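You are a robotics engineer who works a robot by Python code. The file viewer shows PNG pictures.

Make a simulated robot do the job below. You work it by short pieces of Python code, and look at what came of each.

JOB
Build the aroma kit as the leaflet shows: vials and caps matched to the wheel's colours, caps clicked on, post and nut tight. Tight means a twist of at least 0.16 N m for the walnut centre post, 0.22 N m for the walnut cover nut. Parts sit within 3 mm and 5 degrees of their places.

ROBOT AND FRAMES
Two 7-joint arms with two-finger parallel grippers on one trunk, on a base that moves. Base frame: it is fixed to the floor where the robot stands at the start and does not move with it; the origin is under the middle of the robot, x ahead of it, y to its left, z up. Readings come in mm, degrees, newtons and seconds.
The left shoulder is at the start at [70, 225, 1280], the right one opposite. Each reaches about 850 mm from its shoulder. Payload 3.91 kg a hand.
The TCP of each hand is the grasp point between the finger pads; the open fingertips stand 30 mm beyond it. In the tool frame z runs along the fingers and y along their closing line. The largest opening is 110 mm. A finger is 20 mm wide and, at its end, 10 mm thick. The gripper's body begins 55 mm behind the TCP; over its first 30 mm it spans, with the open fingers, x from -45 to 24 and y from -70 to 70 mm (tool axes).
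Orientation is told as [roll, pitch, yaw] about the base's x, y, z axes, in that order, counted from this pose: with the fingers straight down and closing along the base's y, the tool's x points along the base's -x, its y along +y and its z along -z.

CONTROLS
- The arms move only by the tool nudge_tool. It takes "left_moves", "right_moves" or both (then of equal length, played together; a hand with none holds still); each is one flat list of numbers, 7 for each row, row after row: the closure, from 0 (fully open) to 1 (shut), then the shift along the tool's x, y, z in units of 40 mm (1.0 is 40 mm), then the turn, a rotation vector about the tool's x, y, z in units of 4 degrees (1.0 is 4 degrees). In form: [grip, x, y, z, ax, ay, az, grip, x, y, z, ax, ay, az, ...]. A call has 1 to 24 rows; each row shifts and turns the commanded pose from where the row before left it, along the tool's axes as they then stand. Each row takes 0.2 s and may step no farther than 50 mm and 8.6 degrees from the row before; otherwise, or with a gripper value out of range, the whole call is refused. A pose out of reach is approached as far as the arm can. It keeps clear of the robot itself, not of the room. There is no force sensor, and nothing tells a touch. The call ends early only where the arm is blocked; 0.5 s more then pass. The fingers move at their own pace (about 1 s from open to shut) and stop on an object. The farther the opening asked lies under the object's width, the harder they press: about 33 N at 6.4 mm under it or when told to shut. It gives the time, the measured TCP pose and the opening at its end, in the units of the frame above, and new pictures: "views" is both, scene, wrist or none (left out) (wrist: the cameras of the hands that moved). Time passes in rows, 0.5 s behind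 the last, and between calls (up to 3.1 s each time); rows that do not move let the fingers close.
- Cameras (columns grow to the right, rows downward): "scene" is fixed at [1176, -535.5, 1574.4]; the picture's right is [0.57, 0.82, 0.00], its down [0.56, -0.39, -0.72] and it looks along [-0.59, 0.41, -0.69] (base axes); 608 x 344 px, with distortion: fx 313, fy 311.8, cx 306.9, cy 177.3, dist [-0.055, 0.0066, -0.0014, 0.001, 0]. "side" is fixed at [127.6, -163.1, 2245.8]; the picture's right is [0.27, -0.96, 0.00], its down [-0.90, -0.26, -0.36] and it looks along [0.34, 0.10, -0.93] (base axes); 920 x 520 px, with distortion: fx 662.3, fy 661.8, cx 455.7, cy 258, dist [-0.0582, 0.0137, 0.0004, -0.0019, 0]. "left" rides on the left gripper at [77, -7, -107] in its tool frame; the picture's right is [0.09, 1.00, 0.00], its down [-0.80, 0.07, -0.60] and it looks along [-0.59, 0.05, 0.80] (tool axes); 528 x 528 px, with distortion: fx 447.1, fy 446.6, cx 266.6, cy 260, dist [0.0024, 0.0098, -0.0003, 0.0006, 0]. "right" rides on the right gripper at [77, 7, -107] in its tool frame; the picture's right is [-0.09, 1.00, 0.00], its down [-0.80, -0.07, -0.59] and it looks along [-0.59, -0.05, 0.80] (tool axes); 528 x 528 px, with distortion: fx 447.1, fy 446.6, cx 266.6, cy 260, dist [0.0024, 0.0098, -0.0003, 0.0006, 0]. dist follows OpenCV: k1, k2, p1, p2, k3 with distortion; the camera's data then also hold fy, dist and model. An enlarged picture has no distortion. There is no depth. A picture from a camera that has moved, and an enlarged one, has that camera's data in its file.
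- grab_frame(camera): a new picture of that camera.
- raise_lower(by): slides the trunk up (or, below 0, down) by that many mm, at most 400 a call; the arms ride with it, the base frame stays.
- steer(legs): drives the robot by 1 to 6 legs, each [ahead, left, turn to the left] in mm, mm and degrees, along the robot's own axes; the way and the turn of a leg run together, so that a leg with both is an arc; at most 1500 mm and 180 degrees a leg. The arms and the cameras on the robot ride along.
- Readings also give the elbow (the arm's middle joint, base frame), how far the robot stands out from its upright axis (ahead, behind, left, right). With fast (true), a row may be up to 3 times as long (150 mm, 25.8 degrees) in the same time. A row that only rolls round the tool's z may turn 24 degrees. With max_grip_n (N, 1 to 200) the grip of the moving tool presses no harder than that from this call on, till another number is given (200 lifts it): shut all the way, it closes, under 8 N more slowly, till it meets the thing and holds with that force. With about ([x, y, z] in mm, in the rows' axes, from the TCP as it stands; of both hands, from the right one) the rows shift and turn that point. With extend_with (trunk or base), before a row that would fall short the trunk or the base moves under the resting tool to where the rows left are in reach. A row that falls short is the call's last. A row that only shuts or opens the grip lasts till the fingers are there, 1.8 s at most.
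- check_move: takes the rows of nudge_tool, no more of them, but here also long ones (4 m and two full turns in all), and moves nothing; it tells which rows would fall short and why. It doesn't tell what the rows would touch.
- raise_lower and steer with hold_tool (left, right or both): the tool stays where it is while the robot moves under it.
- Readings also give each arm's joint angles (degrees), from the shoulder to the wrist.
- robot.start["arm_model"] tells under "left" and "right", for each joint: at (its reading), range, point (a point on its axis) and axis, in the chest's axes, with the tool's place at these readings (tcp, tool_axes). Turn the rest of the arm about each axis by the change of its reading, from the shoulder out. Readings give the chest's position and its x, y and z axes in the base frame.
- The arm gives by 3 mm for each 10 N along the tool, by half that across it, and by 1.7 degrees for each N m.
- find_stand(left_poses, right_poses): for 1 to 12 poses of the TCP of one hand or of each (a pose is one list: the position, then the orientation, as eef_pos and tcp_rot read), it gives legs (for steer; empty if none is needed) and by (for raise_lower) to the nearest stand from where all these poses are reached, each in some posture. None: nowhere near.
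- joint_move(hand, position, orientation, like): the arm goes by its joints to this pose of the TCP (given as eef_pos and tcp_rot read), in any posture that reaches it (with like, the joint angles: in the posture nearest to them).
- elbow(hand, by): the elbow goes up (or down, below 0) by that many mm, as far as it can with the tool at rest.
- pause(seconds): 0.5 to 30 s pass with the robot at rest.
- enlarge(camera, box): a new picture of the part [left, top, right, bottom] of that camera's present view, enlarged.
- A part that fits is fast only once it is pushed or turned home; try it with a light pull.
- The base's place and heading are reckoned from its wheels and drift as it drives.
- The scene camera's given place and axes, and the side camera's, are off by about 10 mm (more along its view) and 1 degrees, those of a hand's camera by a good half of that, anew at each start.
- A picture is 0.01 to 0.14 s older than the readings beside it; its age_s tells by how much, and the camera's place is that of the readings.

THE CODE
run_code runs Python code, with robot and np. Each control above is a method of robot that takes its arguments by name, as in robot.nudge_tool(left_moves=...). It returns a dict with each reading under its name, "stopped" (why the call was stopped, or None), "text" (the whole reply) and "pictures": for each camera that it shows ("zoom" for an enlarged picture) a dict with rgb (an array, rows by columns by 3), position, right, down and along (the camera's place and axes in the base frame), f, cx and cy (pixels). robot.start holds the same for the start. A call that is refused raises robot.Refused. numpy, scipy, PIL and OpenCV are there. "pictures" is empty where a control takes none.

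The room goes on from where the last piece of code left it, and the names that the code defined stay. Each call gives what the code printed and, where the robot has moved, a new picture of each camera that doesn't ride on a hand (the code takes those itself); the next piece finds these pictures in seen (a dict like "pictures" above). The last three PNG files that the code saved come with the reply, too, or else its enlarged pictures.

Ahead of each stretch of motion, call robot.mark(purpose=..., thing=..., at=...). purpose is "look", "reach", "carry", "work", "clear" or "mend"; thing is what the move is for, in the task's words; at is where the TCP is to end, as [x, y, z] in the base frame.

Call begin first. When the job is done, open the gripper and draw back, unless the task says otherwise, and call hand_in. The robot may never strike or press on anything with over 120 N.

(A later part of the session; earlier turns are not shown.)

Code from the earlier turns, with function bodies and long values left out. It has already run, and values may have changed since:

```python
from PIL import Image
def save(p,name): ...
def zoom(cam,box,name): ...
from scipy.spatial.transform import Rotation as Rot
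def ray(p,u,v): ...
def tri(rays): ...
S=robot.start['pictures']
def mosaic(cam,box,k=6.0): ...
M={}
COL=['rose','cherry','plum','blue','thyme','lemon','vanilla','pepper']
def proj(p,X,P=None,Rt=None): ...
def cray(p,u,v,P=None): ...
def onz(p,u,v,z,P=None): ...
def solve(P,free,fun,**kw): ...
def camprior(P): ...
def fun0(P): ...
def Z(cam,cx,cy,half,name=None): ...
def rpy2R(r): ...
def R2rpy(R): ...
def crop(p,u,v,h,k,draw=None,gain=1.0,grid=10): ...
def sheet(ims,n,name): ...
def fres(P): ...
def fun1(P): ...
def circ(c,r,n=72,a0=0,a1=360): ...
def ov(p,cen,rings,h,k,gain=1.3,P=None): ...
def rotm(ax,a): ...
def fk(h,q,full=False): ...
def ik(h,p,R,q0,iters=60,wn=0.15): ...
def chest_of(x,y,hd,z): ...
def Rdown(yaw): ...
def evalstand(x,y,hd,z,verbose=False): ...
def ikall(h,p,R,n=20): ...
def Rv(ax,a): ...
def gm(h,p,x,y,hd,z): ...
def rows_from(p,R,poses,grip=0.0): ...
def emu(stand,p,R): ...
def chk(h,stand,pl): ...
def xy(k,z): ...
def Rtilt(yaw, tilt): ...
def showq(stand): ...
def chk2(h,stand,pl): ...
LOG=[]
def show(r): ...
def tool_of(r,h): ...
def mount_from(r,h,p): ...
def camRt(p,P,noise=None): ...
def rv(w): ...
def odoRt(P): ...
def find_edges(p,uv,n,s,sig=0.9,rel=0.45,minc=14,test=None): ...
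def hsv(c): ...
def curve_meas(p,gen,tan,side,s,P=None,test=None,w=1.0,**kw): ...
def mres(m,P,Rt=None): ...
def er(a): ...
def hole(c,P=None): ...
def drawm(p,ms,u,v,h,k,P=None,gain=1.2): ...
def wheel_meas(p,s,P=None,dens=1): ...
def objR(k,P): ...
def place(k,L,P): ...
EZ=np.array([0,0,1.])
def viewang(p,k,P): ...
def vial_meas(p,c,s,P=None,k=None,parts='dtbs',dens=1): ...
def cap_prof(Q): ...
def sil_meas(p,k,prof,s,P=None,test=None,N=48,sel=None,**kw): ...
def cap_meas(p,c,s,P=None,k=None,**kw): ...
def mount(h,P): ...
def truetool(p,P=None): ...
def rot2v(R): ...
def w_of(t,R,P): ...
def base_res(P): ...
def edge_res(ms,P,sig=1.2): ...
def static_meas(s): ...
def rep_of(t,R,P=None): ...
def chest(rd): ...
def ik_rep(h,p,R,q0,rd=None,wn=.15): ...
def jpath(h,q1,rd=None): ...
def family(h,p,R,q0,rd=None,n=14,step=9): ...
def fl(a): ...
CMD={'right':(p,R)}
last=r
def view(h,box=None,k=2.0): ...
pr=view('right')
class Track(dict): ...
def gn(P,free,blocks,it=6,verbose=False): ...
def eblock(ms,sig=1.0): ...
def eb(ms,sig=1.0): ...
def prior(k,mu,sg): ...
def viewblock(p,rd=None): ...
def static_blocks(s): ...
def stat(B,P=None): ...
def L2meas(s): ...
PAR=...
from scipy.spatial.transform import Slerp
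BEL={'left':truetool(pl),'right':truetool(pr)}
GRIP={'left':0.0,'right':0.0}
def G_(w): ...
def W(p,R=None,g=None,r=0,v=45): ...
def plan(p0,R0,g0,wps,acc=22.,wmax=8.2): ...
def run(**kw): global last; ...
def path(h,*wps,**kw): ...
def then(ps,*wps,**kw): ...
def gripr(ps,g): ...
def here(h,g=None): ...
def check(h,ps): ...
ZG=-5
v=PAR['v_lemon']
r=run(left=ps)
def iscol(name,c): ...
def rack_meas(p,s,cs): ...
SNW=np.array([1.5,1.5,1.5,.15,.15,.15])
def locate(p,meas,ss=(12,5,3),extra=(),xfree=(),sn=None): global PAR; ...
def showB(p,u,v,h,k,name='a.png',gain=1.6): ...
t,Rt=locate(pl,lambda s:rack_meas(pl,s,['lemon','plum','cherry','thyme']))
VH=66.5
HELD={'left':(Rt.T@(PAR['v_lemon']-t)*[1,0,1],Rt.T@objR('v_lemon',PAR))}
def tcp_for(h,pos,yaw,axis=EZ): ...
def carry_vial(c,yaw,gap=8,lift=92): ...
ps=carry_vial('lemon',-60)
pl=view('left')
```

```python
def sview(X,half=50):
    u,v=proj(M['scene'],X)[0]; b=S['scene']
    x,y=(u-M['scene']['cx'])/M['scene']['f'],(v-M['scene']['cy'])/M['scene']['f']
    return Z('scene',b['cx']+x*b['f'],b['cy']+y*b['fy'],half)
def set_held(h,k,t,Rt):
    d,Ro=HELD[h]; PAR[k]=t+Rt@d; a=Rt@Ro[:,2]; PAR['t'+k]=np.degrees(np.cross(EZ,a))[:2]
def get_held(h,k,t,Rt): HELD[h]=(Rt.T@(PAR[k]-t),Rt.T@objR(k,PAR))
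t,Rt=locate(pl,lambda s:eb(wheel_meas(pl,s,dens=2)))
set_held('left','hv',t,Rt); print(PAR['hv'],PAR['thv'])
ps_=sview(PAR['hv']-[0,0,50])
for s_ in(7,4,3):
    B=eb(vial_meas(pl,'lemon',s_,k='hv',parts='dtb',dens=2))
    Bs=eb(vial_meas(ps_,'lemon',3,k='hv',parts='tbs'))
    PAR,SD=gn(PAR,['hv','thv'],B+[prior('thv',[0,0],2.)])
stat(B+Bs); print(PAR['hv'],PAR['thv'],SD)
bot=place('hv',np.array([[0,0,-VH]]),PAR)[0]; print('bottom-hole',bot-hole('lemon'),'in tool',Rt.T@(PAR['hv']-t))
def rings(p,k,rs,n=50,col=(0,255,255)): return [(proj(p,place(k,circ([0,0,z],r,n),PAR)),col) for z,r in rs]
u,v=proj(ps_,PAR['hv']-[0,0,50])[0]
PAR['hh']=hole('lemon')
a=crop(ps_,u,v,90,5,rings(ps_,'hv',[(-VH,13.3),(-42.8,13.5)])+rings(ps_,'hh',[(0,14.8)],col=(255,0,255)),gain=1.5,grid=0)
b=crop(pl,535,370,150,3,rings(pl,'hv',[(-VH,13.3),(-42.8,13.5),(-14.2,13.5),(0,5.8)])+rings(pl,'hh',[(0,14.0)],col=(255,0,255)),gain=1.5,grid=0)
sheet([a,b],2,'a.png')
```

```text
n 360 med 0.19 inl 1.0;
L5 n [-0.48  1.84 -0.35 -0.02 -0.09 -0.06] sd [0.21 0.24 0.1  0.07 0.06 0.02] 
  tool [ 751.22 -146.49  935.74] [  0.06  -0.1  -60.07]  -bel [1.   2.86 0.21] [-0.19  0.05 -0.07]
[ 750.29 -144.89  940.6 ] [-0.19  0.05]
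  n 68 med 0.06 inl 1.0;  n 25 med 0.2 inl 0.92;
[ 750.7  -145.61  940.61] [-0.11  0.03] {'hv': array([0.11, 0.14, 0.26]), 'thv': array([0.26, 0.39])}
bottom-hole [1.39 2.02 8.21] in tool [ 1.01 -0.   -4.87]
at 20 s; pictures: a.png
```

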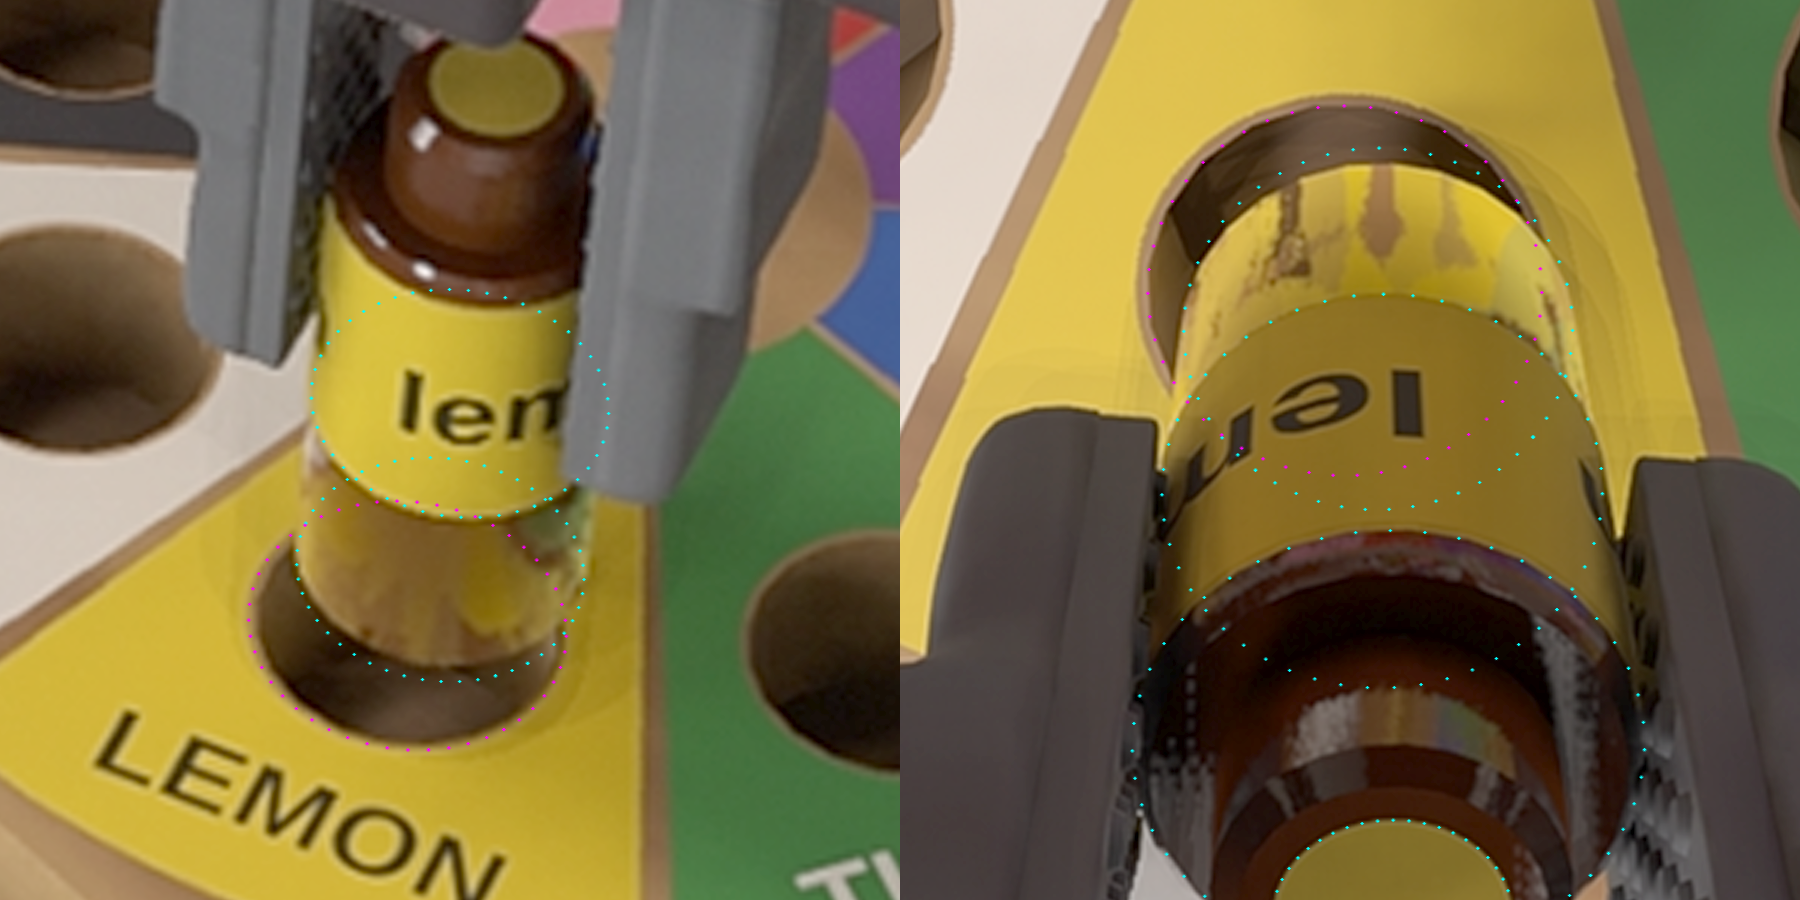

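```python
BEL['left']=(t,Rt); get_held('left','hv',t,Rt); VH=66.0
def held_vial(p,c,t,Rt,scene=False):
    global PAR
    set_held('left','hv',t,Rt); mu=PAR['thv'].copy(); z0=PAR['hv'].copy()
    for s_ in(7,4,3):
        B=eb(vial_meas(p,c,s_,k='hv',parts='dtb',dens=2))
        PAR,SD=gn(PAR,['hv','thv'],B+[prior('thv',mu,.7),prior('hv',z0,[2,2,.7])])
    stat(B); p['B']=p['B']+B; get_held('left','hv',t,Rt)
    bot=place('hv',np.array([[0,0,-VH]]),PAR)[0]; print('  bottom-hole',bot-hole(c),'tilt',PAR['thv'],'in tool',HELD['left'][0],'sd',SD['hv'],SD['thv'])
    return bot-hole(c)
def look_vial(c,save_=True):
    global pl
    pl=view('left'); t,Rt=locate(pl,lambda s:eb(wheel_meas(pl,s,dens=2)),ss=(14,6,3)); BEL['left']=(t,Rt)
    e=held_vial(pl,c,t,Rt); PAR['hh']=hole(c)
    if save_: Image.fromarray(crop(pl,535,370,200,2,rings(pl,'hv',[(-VH+2,13.3),(-42.8,13.5),(-14.2,13.5),(0,5.8)])+rings(pl,'hh',[(0,14.0)],col=(255,0,255)),gain=1.5,grid=0)).save('a.png')
    return e
ph,Rh=tcp_for('left',hole('lemon')+[0,0,VH+1.5],Rt)
robot.mark(purpose='carry',thing='lemon vial',at=fl(ph-[0,0,23.5]))
run(left=path('left',W(ph,Rh,v=4)))
e=look_vial('lemon')
```

```text
left t 21.2 rows 3 read [ 748.5 -148.6  929.2] -aim [-1.3  0.   0.7] [-0.1 -0.   0.1] w 25.6 q [  68  -14 -109   56  -67  -10   92] chest z 1420.2
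L6 cam-tool [ 748.27 -147.64  928.62] [  0.08   0.03 -60.  ] | read-cam [ 0.26 -0.99  0.58] [-0.11 -0.09  0.03] | cam-cmd [-1.34  2.14 -0.73] [-0.01  0.23 -0.17] w 25.6
  n 354 med 0.2 inl 0.99;
L6 n [ 0.55 -0.79  0.18 -0.1  -0.06 -0.05] sd [0.19 0.22 0.1  0.07 0.06 0.02] 
  tool [ 748.87 -148.66  928.96] [  0.08  -0.08 -60.05]  -bel [-0.94 -0.03  0.43] [-0.09  0.02  0.01]
  n 67 med 0.05 inl 1.0;
  bottom-hole [-0.97 -0.2   1.91] tilt [-0.15  0.03] in tool [ 1.01 -0.   -4.85] sd [0.1  0.13 0.24] [0.33 0.36]
at 21 s; pictures: scene, side, a.png
```

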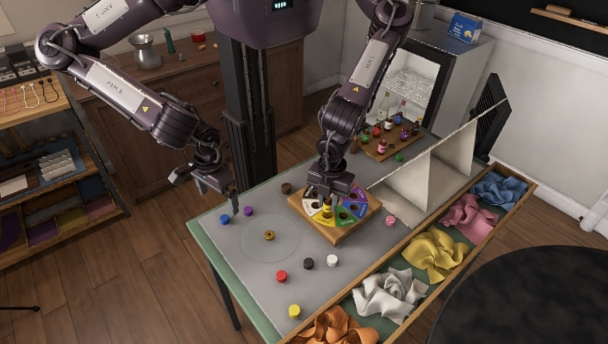

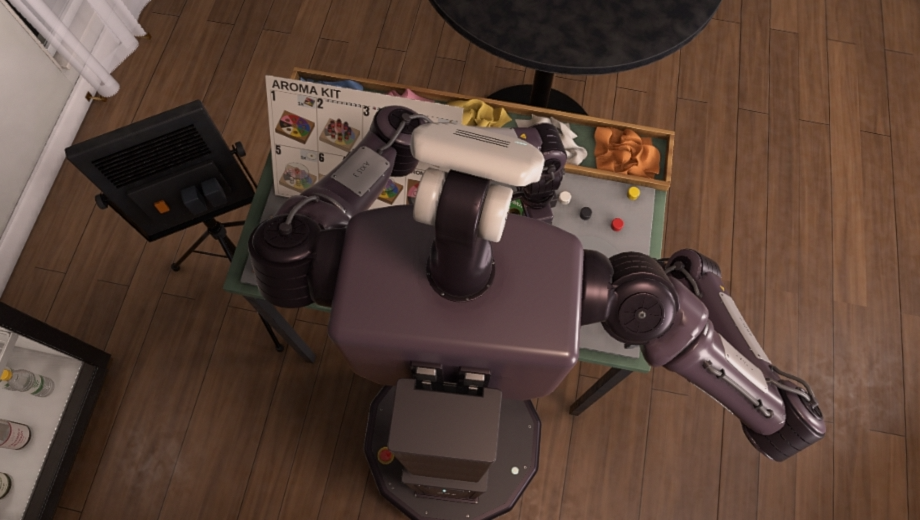

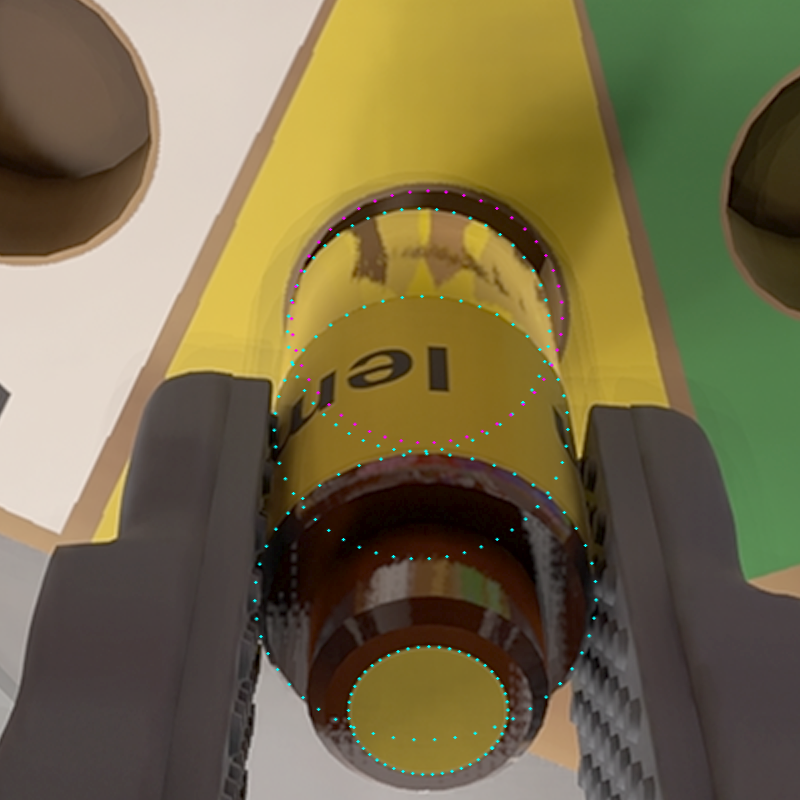

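```python
t,Rt=BEL['left']
p1=t-np.r_[e[:2]*.8,e[2]-.5]; p2=p1-[0,0,.5+23.3]
robot.mark(purpose='carry',thing='lemon vial',at=fl(p2))
run(left=path('left',W(p1,v=3),W(p2,v=6)))
e=look_vial('lemon')
```

```text
left t 22.5 rows 5 read [ 750.  -149.   905.5] -aim [ 0.4 -0.5  1.8] [0.1 0.  0.1] w 25.6 q [  65  -16 -111   50  -64  -10   88] chest z 1420.2
L7 cam-tool [ 751.92 -149.08  904.62] [  0.13  -0.04 -60.08] | read-cam [-1.9   0.05  0.88] [0.02 0.04 0.11] | cam-cmd [1.47 0.49 0.48] [-0.05  0.15 -0.25] w 25.6
  n 325 med 0.23 inl 0.99;
L7 n [-1.43  0.18  0.04 -0.04  0.05  0.05] sd [0.15 0.17 0.09 0.06 0.05 0.02] 
  tool [ 750.46 -148.93  904.66] [  0.07  -0.04 -60.03]  -bel [ 0.82 -0.42  0.92] [0.03 0.02 0.02]
  n 78 med 0.13 inl 0.97;
  bottom-hole [  0.4   -0.21 -22.42] tilt [0.1  0.25] in tool [ 0.96 -0.   -4.81] sd [0.1  0.13 0.23] [0.24 0.12]
at 22 s; pictures: scene, side, a.png
```

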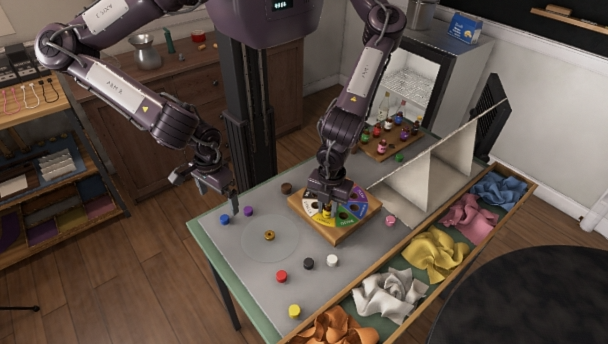

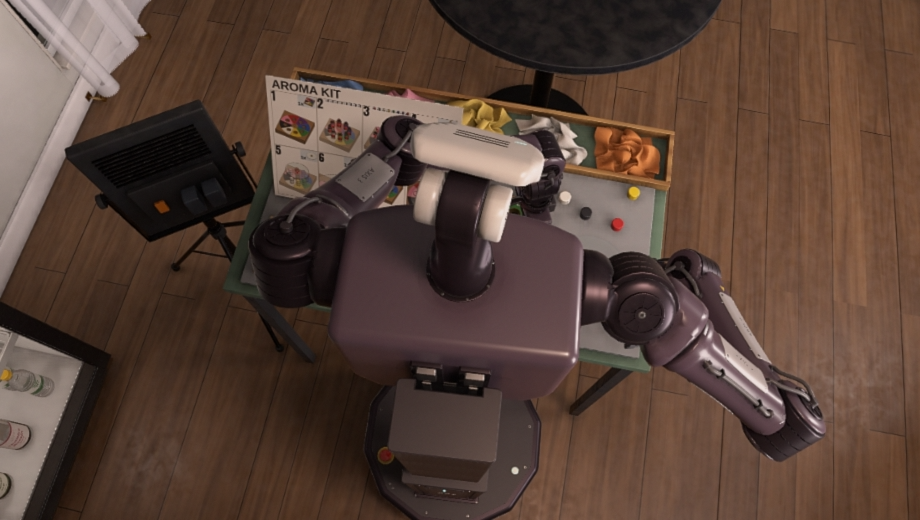

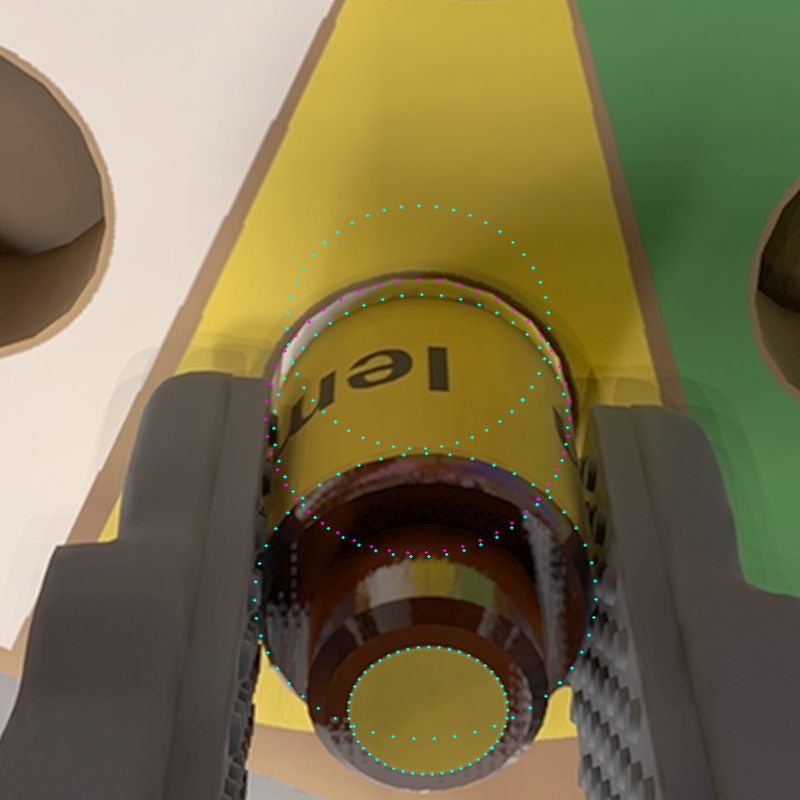

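```python
p5=M['L5']; ims=[]
for c in('vanilla','thyme','blue'):
    PAR['hh']=hole(c); u,v=proj(p5,hole(c))[0]
    ims.append(crop(p5,u,v,95,3,rings(p5,'hh',[(0,14.0),(-22.4,14)],col=(0,255,255))+rings(p5,'hh',[(-25,14)],col=(255,0,255)),gain=2.2,grid=0))
sheet(ims,3,'a.png')
```

```text
at 22 s; pictures: a.png
```

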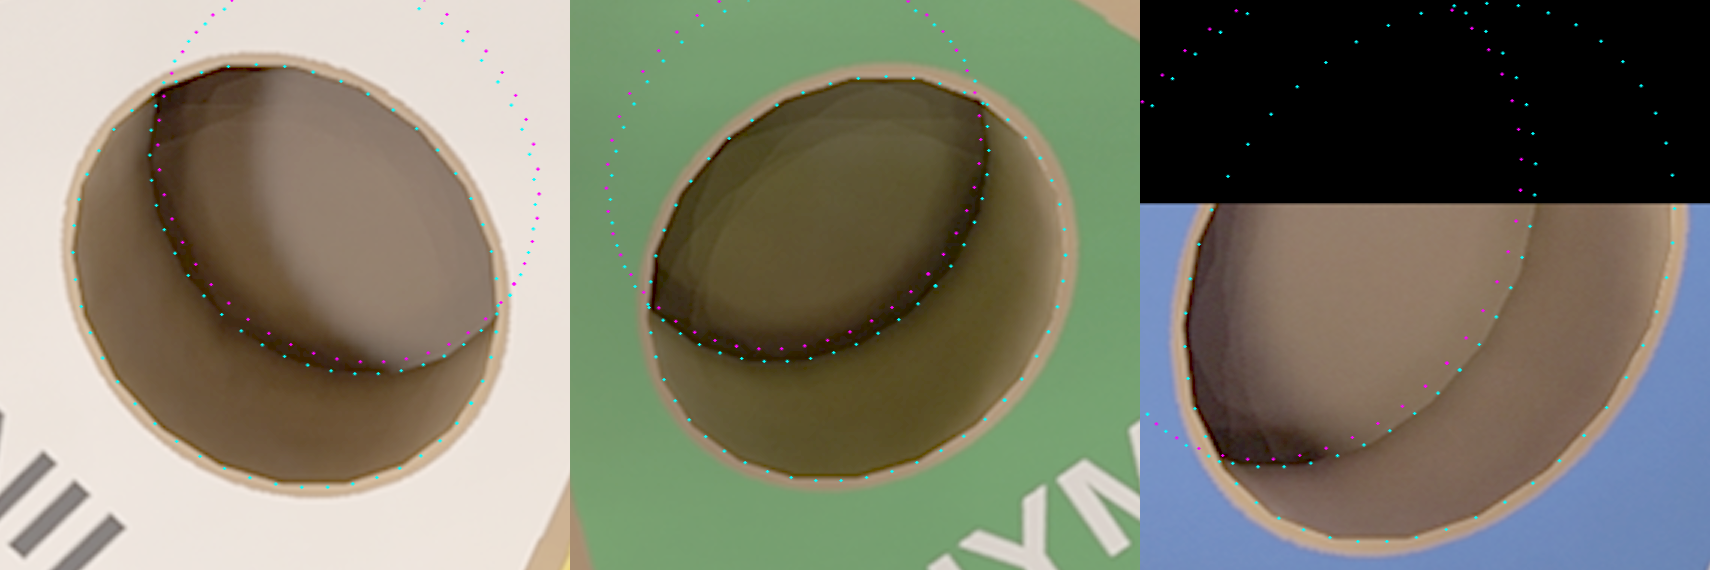

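```python
ERR={('left','rack'):np.array([.8,-1.1,.4]),('left','wheel'):np.array([1.5,1.7,.7])}
def cmderr(h): return BEL[h][0]-w_of(*CMD[h],PAR)[0]
print('err now',cmderr('left'))
def adj(h,where): return cmderr(h)-ERR.get((h,where),np.zeros(3))
INRACK=[c for c in COL if c!='lemon']; PLACED=['lemon']
def to_vial(c,yaw,prev):
    global pl
    robot.mark(purpose='clear',thing=prev+' vial',at=fl(BEL['left'][0]))
    run(left=here('left',G_(42)))
    t=BEL['left'][0]; v=PAR['v_'+c]+[0,0,ZG]+adj('left','rack')
    ps=path('left',W(t+[0,0,20],v=20),W(np.r_[t[:2],968],r=22),W(np.r_[v[:2],962],yaw,r=22),W(v+[0,0,25],v=28),W(v,v=16))
    check('left',ps); robot.mark(purpose='reach',thing=c+' vial',at=fl(v)); run(left=ps)
    return at_vial(c)
def at_vial(c):
    global pl
    pl=view('left'); t,Rt=locate(pl,lambda s:rack_meas(pl,s,INRACK),ss=(16,8,4,3),sn=np.array([1.2,1.2,1.2,.1,.1,.1])); BEL['left']=(t,Rt); ERR['left','rack']=cmderr('left')
    d=Rt.T@(PAR['v_'+c]-t); print('vial in tool',d,'cmderr',cmderr('left')); showB(pl,528,350,350,1.2); return d
d=to_vial('blue',-60,'lemon')
```

```text
err now [0.01 0.65 0.52]
left t 23.3 rows 1 read [ 751.7 -149.8  903.4] -aim [ 1.3 -0.9 -1.3] [ 0.1  0.1 -0. ] w 41.4 q [  65  -16 -111   50  -64  -10   88] chest z 1420.1
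left t 28.3 rows 20 read [512.8 384.1 891.8] -aim [-1.7 -2.  -1.1] [0. 0. 0.] w 41.4 q [  66   83 -122  101  -35  -12   32] chest z 1419.8
L8 cam-tool [511.76 384.28 892.05] [  0.12   0.16 -60.09] | read-cam [ 1.01 -0.17 -0.25] [-0.2   0.03  0.12] | cam-cmd [-0.81 -0.38 -0.3 ] [ 0.12  0.17 -0.3 ] w 41.4
  n 61 med 0.21 inl 0.9;  n 11 med 0.58 inl 0.91;  n 28 med 0.41 inl 1.0;
L8 n [ 0.35 -0.47  0.04 -0.14 -0.03 -0.  ] sd [0.13 0.16 0.16 0.06 0.05 0.04] 
  tool [512.17 383.53 892.27] [  0.08   0.02 -60.1 ]  -bel [-2.28 -2.6  -0.63] [ 0.06 -0.06 -0.1 ]
vial in tool [-0.79  3.1  -5.5 ] cmderr [-0.4  -1.12 -0.08]
at 28 s; pictures: scene, side, a.png
```

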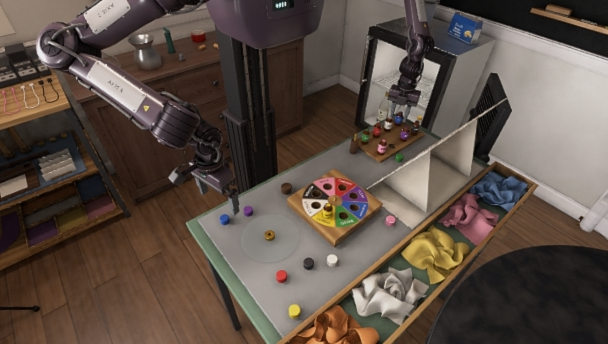

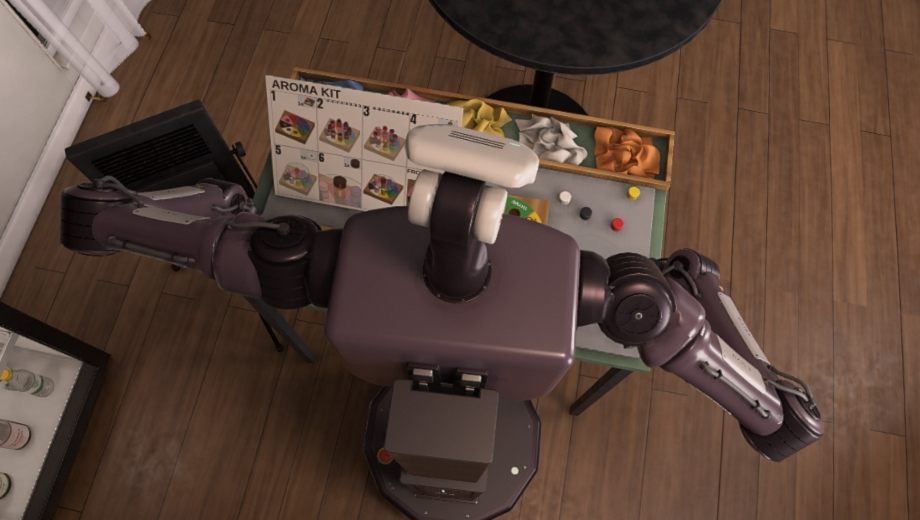

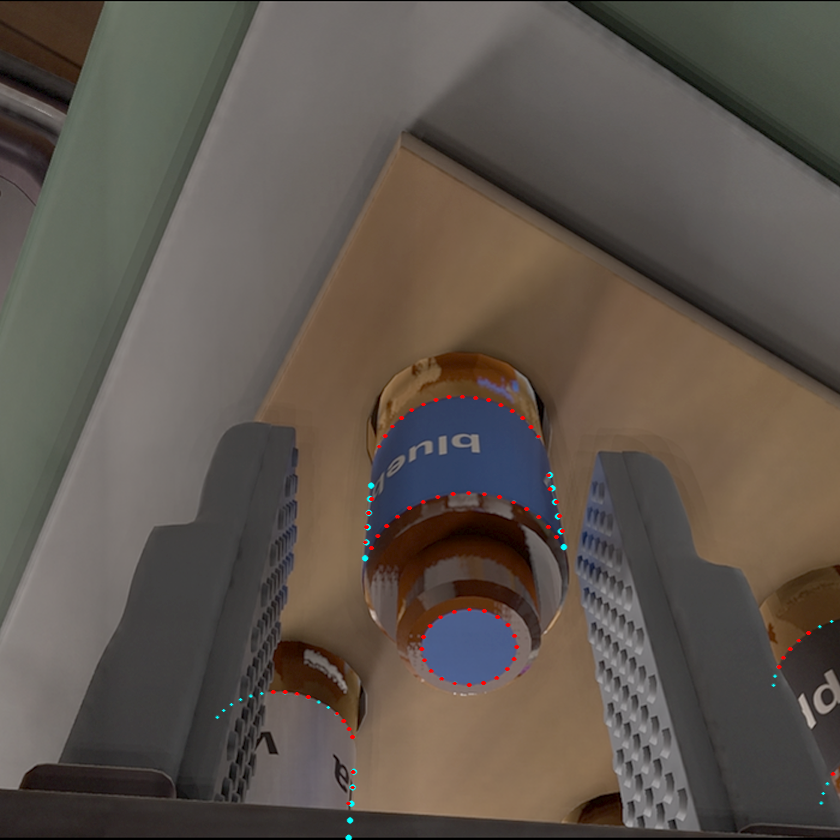

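```python
def to_cmd(h,ps):
    pc,Rc=w_of(*CMD[h],PAR); dp=pc-BEL[h][0]; dR=Rc@BEL[h][1].T
    return (pc,Rc),[(p+dp,dR@R,g) for p,R,g in ps]
def run(**kw):
    global last
    hs=[h for h in('left','right') if h in kw]; ps={h:list(kw.pop(h)) for h in hs}; N=max(len(v) for v in ps.values())
    for h in hs: ps[h]+= [ps[h][-1]]*(N-len(ps[h]))
    for a in range(0,N,24):
        cm={h:to_cmd(h,ps[h][a:a+24]) for h in hs}
        r=robot.nudge_tool(**{h+'_moves':rows_from(*cm[h][0],cm[h][1]) for h in hs},**kw); LOG.append({k:v for k,v in r.items() if k!='pictures'}); last=r
        for h in hs:
            e=ps[h][a:a+24][-1]; CMD[h]=rep_of(*cm[h][1][-1][:2]); BEL[h]=(e[0],e[1]); GRIP[h]=e[2]
            t2,R2=w_of(*tool_of(r,h),PAR)
            print(h,'t',r['t'],'rows',len(ps[h][a:a+24]),'read',t2.round(1),'-aim',(t2-e[0]).round(1),rot2v(R2@e[1].T).round(1),'w',r[h+'_width'],'q',np.round(r[h+'_joint angles']).astype(int),'chest z',r['chest position'][2])
        if r['stopped']: print('STOPPED',r['text']); raise RuntimeError(r['stopped'])
    return r
NAME=dict(blue='blueberry'); nm=lambda c:NAME.get(c,c)
def carry_vial(c,yaw,gap=4,lift=92):
    t,Rt=BEL['left']; ph,Rh=tcp_for('left',hole(c)+[0,0,VH+gap],yaw); ph=ph+adj('left','wheel')
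    top=max(t[2]+lift,ph[2]+55)
    return path('left',W(t+[0,0,18],v=20),W(np.r_[t[:2],top],r=22),W(np.r_[ph[:2],top],Rh,r=20),W(ph+[0,0,15],v=25),W(ph,v=10))
def take_vial(c,d,yaw):
    t,Rt=BEL['left']; ps=here('left',1.0)
    robot.mark(purpose='reach',thing=nm(c)+' vial',at=fl(t))
    if abs(d[1])>1.0 or abs(d[0])>2.5:
        t=t+Rt@[d[0],d[1],0]; ps=gripr([(t,Rt,GRIP['left'])],1.0)
    HELD['left']=(Rt.T@(PAR['v_'+c]-t)*[1,0,1],Rt.T@objR('v_'+c,PAR))
    run(left=ps,max_grip_n=20); assert 24<last['left_width']<28
    INRACK.remove(c)
    ps=carry_vial(c,yaw); check('left',ps)
    robot.mark(purpose='carry',thing=nm(c)+' vial',at=fl(ps[-1][0]-[0,0,26]))
    run(left=ps); e=look_vial(c); ERR['left','wheel']=cmderr('left'); print('cmderr',cmderr('left')); return e
ERR['left','wheel']=np.array([0,.65,.3])
e=take_vial('blue',d,-60)
```

```text
left t 30.0 rows 2 read [516.8 384.8 891.7] -aim [ 1.5  0.4 -0.6] [-0.2 -0.3  0.1] w 26.0 q [  66   83 -122  101  -35  -12   32] chest z 1419.8
left t 34.6 rows 19 read [772.4 -66.9 930.8] -aim [1.8 0.6 0.8] [-0.2 -0.2  0. ] w 26.0 q [  70   -1 -107   64  -66  -12   86] chest z 1419.8
L9 cam-tool [771.16 -66.8  929.97] [  0.2    0.   -60.03] | read-cam [ 1.26 -0.14  0.83] [-0.18 -0.1   0.05] | cam-cmd [ 0.13 -0.34 -0.12] [-0.04  0.06 -0.33] w 26.0
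  n 384 med 0.17 inl 0.98;
L9 n [ 0.68 -0.24 -0.12 -0.16 -0.03  0.  ] sd [0.19 0.12 0.1  0.04 0.06 0.02] 
  tool [771.9  -67.34 930.05] [  0.15  -0.15 -60.03]  -bel [1.27 0.24 0.04] [-0.18 -0.1  -0.03]
  n 87 med 0.08 inl 1.0;
  bottom-hole [ 1.23 -2.01  3.57] tilt [-0.02 -0.18] in tool [-0.49 -0.09 -5.42] sd [0.1  0.13 0.23] [0.13 0.13]
cmderr [ 0.87 -0.88 -0.04]
at 35 s; pictures: scene, side, a.png
```

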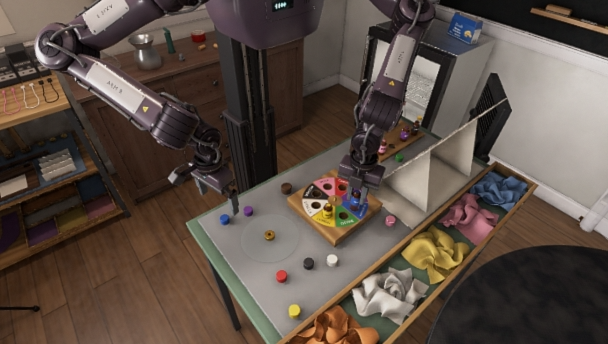

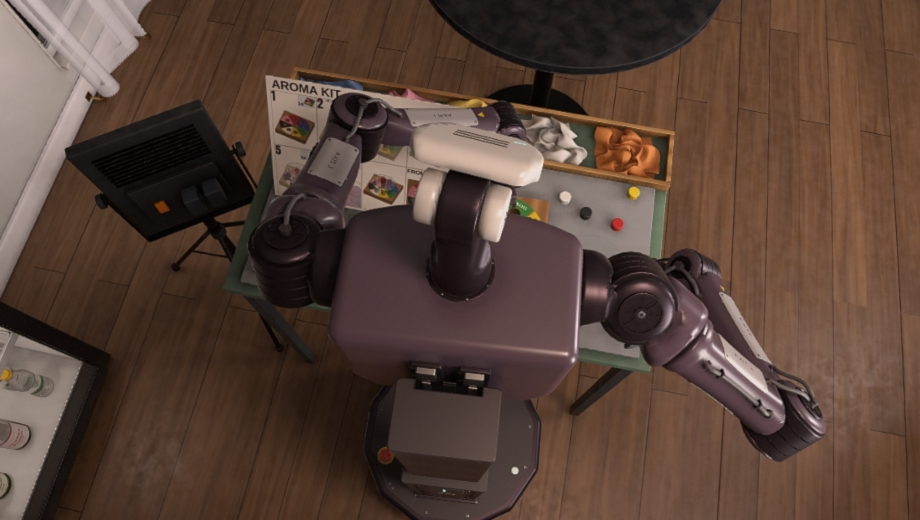

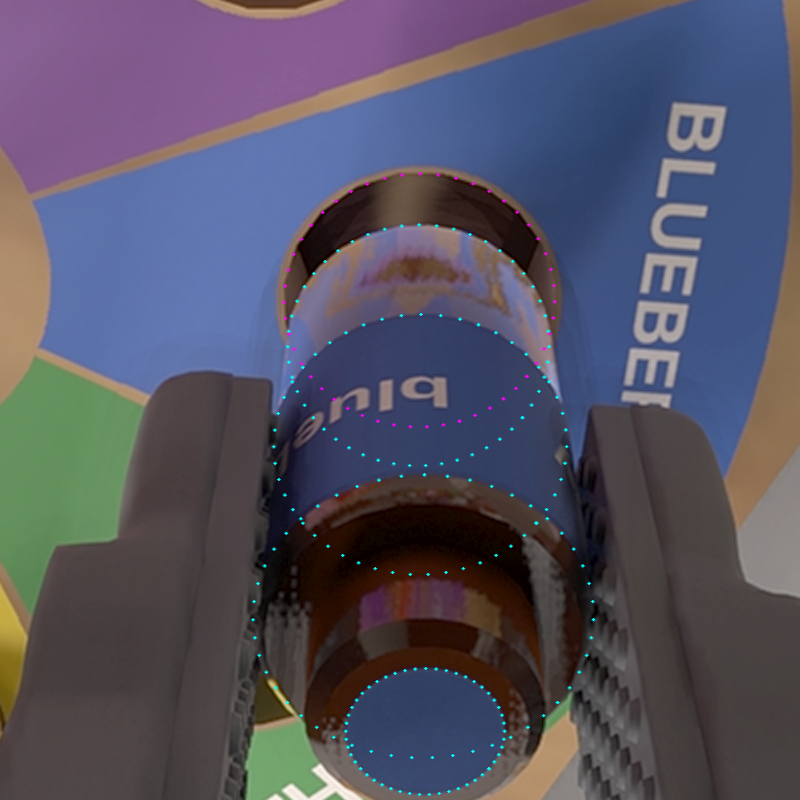

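```python
def insert_vial(c,e,split=None):
    t,Rt=BEL['left']
    if split is None: split=np.hypot(*e[:2])>1.6
    p1=t-np.r_[e[:2]*.9,max(e[2]-1.2,0)]; z0=t[2]-e[2]
    robot.mark(purpose='carry',thing=nm(c)+' vial',at=fl(np.r_[p1[:2],z0-22.4]))
    if split:
        run(left=path('left',W(p1,v=2.5),W(np.r_[p1[:2],z0-4],v=4)))
        e=look_vial(c)
        if e[2]>-2.6 or np.hypot(*e[:2])>1.0: print('not entered'); return e
        t,Rt=BEL['left']; ps=path('left',W(t-np.r_[e[:2]*.5,e[2]+23.6],v=8))
    else: ps=path('left',W(p1,v=3),W(np.r_[p1[:2],z0-3],v=4),W(np.r_[p1[:2],z0-23.6],v=8))
    run(left=ps); e=look_vial(c); print('cmderr',cmderr('left'))
    if e[2]<-21.8: PLACED.append(c); print('SEATED')
    return e
e=insert_vial('blue',e)
```

```text
left t 35.5 rows 3 read [771.8 -65.1 923.7] -aim [1.  0.4 1.2] [-0.  -0.1  0.1] w 26.0 q [  69   -1 -107   64  -66  -12   85] chest z 1419.8
L10 cam-tool [771.55 -63.81 923.54] [  0.09  -0.13 -60.  ] | read-cam [ 0.27 -1.33  0.16] [-0.01 -0.12  0.03] | cam-cmd [1.63 0.84 1.02] [-0.21  0.09 -0.3 ] w 26.0
  n 388 med 0.18 inl 0.97;
L10 n [-0.64 -1.21  0.18  0.02 -0.07  0.01] sd [0.16 0.11 0.1  0.04 0.05 0.02] 
  tool [771.06 -64.97 923.76] [  0.17  -0.15 -59.99]  -bel [0.26 0.57 1.28] [ 0.01 -0.02  0.03]
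  n 89 med 0.09 inl 1.0;
  bottom-hole [ 0.44  0.39 -2.72] tilt [ 0.01 -0.22] in tool [-0.5  -0.09 -5.42] sd [0.1  0.13 0.23] [0.13 0.11]
left t 36.5 rows 3 read [770.4 -65.9 904.2] -aim [-0.4 -0.8  1.3] [ 0.  -0.1  0. ] w 26.0 q [  67   -2 -108   60  -63  -12   83] chest z 1420.3
L11 cam-tool [769.98 -65.13 904.89] [  0.27  -0.07 -60.  ] | read-cam [ 0.44 -0.8  -0.69] [-0.1  -0.09  0.03] | cam-cmd [ 0.28 -0.29  3.25] [-0.07 -0.04 -0.3 ] w 26.0
  n 329 med 0.21 inl 0.96;
L11 n [ 0.27  0.08 -0.68 -0.05  0.01  0.01] sd [0.15 0.1  0.09 0.04 0.05 0.02] 
  tool [770.25 -65.14 904.26] [  0.24  -0.11 -59.99]  -bel [-0.58  0.03  1.38] [ 0.07 -0.04  0.01]
  n 97 med 0.12 inl 0.97;
  bottom-hole [ -0.2   -0.1  -22.19] tilt [-0.3  -0.38] in tool [-0.47 -0.08 -5.45] sd [0.1  0.13 0.23] [0.12 0.11]
cmderr [ 0.55 -0.29  2.62]
SEATED
at 37 s; pictures: scene, side, a.png
```

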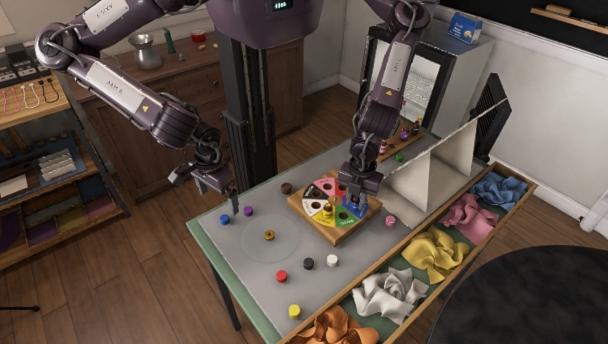

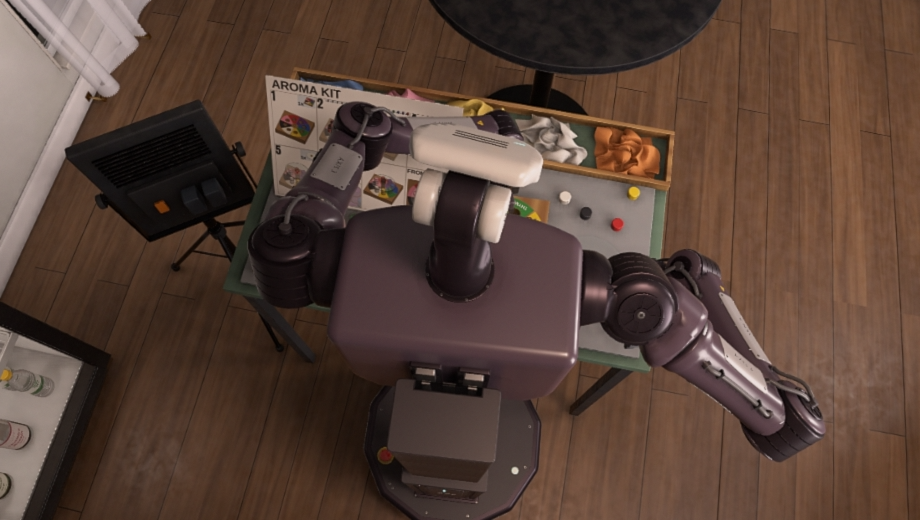

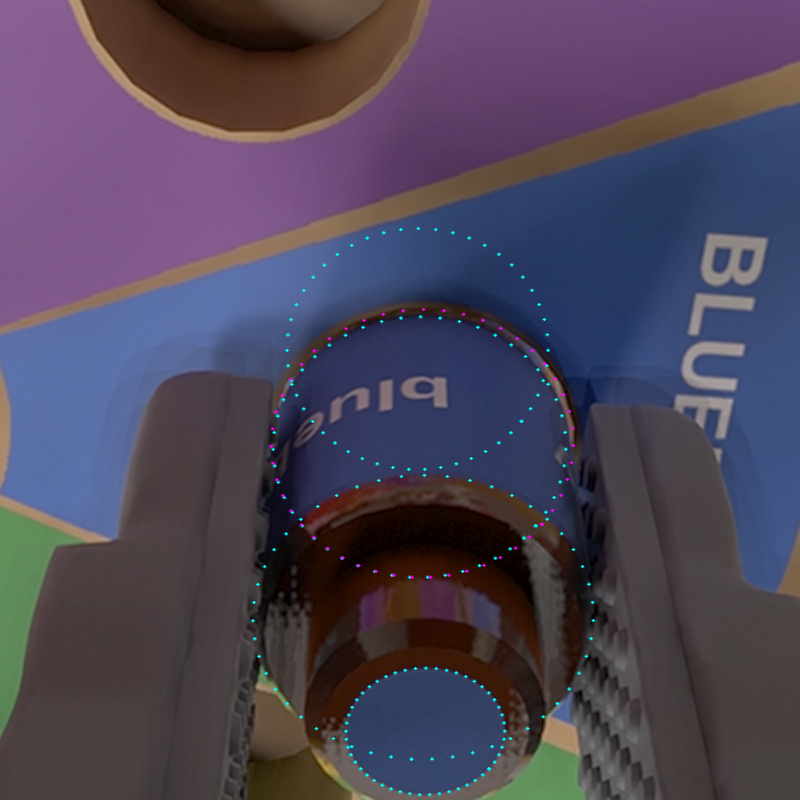

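```python
def to_vial(c,yaw,prev):
    robot.mark(purpose='clear',thing=nm(prev)+' vial',at=fl(BEL['left'][0]))
    run(left=here('left',G_(42)))
    t=BEL['left'][0]; v=PAR['v_'+c]+[0,0,ZG]+adj('left','rack')
    ps=path('left',W(t+[0,0,20],v=20),W(np.r_[t[:2],972],r=22),W(np.r_[v[:2],964],yaw,r=22),W(v+[0,0,25],v=28),W(v,v=16))
    check('left',ps); robot.mark(purpose='reach',thing=nm(c)+' vial',at=fl(v)); run(left=ps)
    return at_vial(c)
ERR['left','rack']=np.array([.2,-1.1,.3])
d=to_vial('pepper',-60,'blue')
```

```text
left t 37.3 rows 1 read [771.3 -66.1 901.4] -aim [ 1.1 -1.  -2.9] [0.2 0.1 0.4] w 41.7 q [  67   -2 -108   60  -63  -12   83] chest z 1421.1
left t 42.0 rows 18 read [595.6 393.6 892.3] -aim [ 0.5  1.1 -2.8] [-0.2 -0.   0.1] w 41.7 q [  68   72 -118   90  -41   -6   37] chest z 1422.1
L12 cam-tool [594.52 393.77 891.82] [ -0.04  -0.06 -59.84] | read-cam [ 1.09 -0.16  0.48] [-0.15 -0.02 -0.03] | cam-cmd [-0.07  1.   -0.65] [-0.19 -0.02 -0.13] w 41.7
  n 10 med 0.23 inl 0.9;  n 8 med 0.31 inl 0.62;  n 47 med 0.14 inl 0.87;
L12 n [ 0.44 -0.66  0.71 -0.08  0.01 -0.02] sd [0.21 0.15 0.17 0.06 0.08 0.06] 
  tool [594.92 392.94 892.62] [ -0.09  -0.12 -59.86]  -bel [-0.22  0.46 -2.48] [-0.15  0.01  0.14]
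vial in tool [-1.04 -0.76 -5.15] cmderr [0.33 0.17 0.14]
at 42 s; pictures: scene, side, a.png
```

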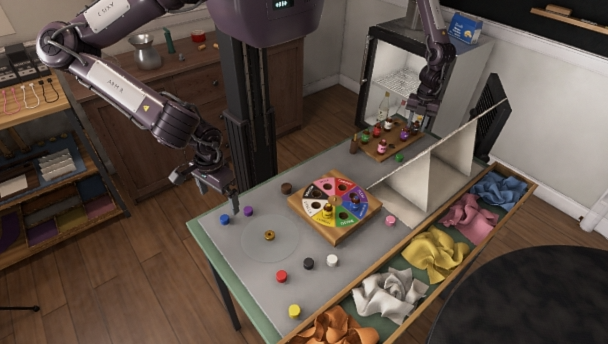

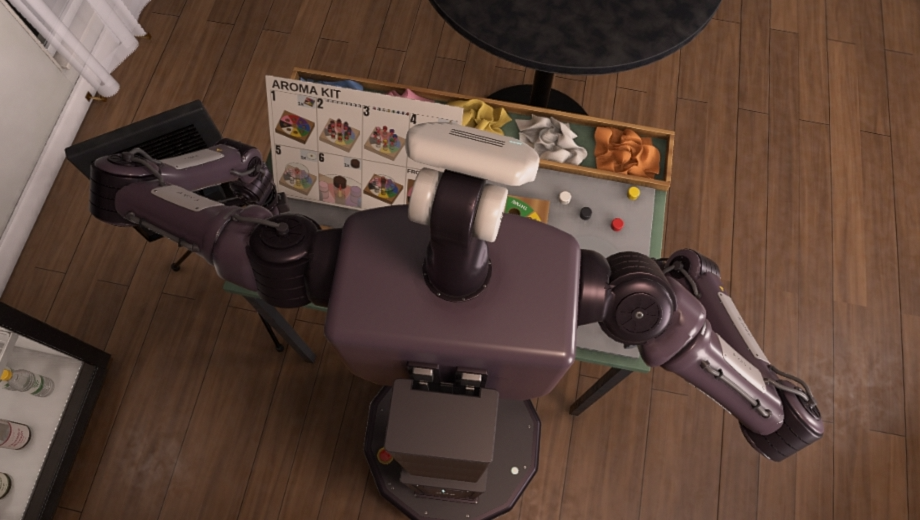

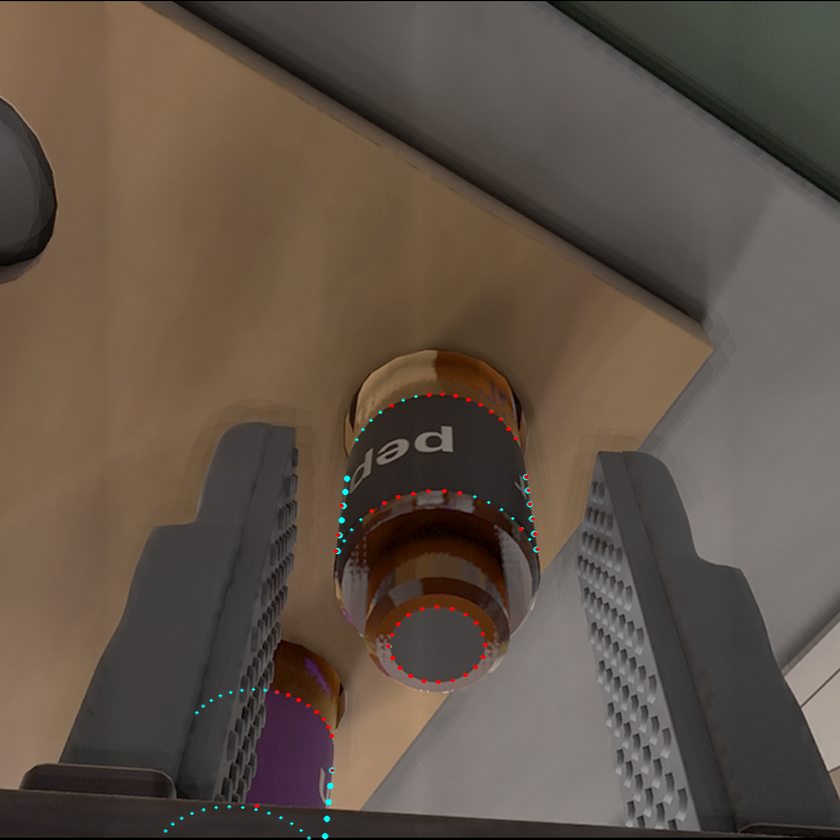

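```python
ERR['left','wheel']=np.array([.6,0,.3])
e=take_vial('pepper',d,-60)
```

```text
left t 43.2 rows 1 read [595.4 392.4 892.2] -aim [ 0.5 -0.5 -0.4] [-0.1  0.1 -0. ] w 25.9 q [  68   72 -118   90  -42   -6   37] chest z 1422.1
left t 48.0 rows 19 read [ 667.2 -128.1  931.4] -aim [ 0.7 -3.2  0.8] [-0.  -0.   0.3] w 25.9 q [  70   -5 -113   81  -66  -17  107] chest z 1420.7
L13 cam-tool [ 666.25 -126.26  930.83] [ -0.13  -0.07 -59.81] | read-cam [ 0.98 -1.88  0.57] [-0.1  -0.09  0.14] | cam-cmd [ 0.02 -1.11  0.39] [-0.18  0.07  0.03] w 25.9
  n 399 med 0.2 inl 0.97;
L13 n [-0.46 -0.25  0.22 -0.11 -0.14  0.11] sd [0.12 0.16 0.11 0.05 0.04 0.02] 
  tool [ 666.16 -126.62  931.28] [ -0.06  -0.23 -59.7 ]  -bel [-0.39 -1.64  0.7 ] [-0.02 -0.05  0.3 ]
  n 76 med 0.09 inl 0.97;
  bottom-hole [-0.55 -1.72  4.42] tilt [-0.08 -0.13] in tool [-1.16 -0.12 -5.03] sd [0.11 0.14 0.25] [0.14 0.12]
cmderr [-0.06 -1.47  0.84]
at 48 s; pictures: scene, side, a.png
```

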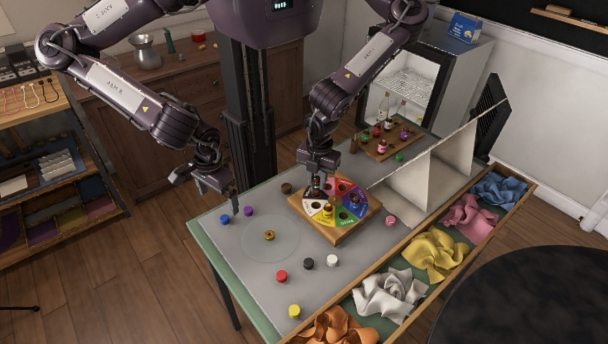

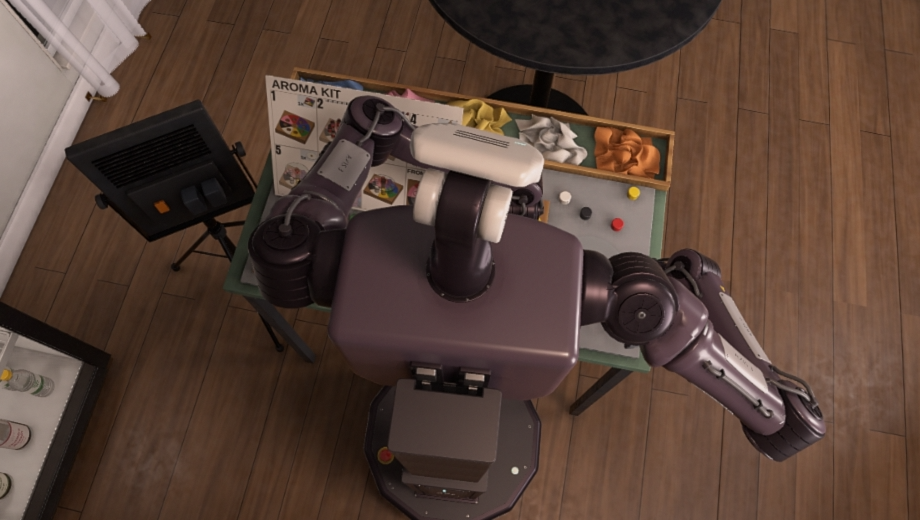

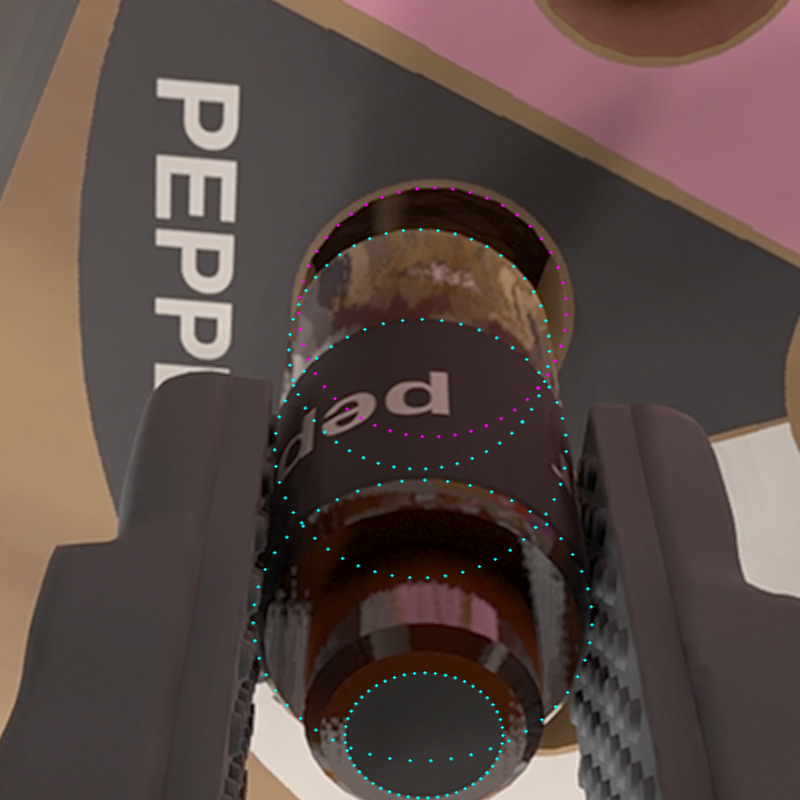

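```python
e=insert_vial('pepper',e*[.9,.9,1],split=False)
if 'pepper' in PLACED:
    ERR['left','rack']=np.array([.2,-.5,.2]); d=to_vial('cherry',-60,'pepper')
```

```text
left t 49.5 rows 6 read [ 667.6 -123.8  905.5] -aim [1.  1.4 2.2] [-0.  -0.1 -0.1] w 25.9 q [  67   -6 -115   77  -63  -18  103] chest z 1420.7
L14 cam-tool [ 667.23 -122.24  903.76] [ -0.21  -0.17 -59.72] | read-cam [ 0.41 -1.6   1.74] [-0.   -0.25 -0.05] | cam-cmd [0.56 1.51 1.34] [-0.32  0.1   0.13] w 25.9
  n 313 med 0.21 inl 0.96;
L14 n [-0.56 -1.51  0.35 -0.16 -0.18 -0.04] sd [0.1  0.15 0.1  0.06 0.04 0.02] 
  tool [ 666.95 -124.09  904.44] [ -0.14  -0.41 -59.76]  -bel [0.34 1.14 1.18] [-0.19 -0.02 -0.06]
  n 50 med 0.07 inl 0.98;
  bottom-hole [ -0.13   0.59 -22.38] tilt [-0.29  0.17] in tool [-1.14 -0.12 -5.07] sd [0.13 0.17 0.28] [0.39 0.17]
cmderr [ 0.28 -0.34  2.02]
SEATED
left t 50.4 rows 1 read [ 667.1 -123.2  903.8] -aim [ 0.2  0.9 -0.6] [0.2 0.1 0.1] w 41.9 q [  67   -6 -115   77  -63  -18  103] chest z 1420.7
left t 54.5 rows 16 read [527.8 252.8 891.2] -aim [ 0.6 -2.4 -3.4] [ 0.3  0.1 -0.1] w 41.9 q [  64   71 -122  112  -37  -27   51] chest z 1421.9
L15 cam-tool [527.28 254.29 891.67] [  0.08   0.22 -60.3 ] | read-cam [ 0.56 -1.46 -0.47] [0.08 0.02 0.23] | cam-cmd [ 0.31 -1.25 -0.91] [-0.25 -0.04 -0.22] w 41.9
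  n 57 med 0.26 inl 0.89;  n 12 med 0.46 inl 0.75;  n 40 med 0.2 inl 0.9;
L15 n [-0.3  -0.45  0.49 -0.1  -0.08  0.13] sd [0.14 0.12 0.12 0.05 0.07 0.04] 
  tool [527.28 253.75 892.34] [  0.09   0.09 -60.18]  -bel [ 0.03 -1.46 -2.25] [ 0.12 -0.04 -0.18]
vial in tool [ 1.19  0.56 -5.43] cmderr [ 0.31 -1.8  -0.23]
at 55 s; pictures: scene, side, a.png
```

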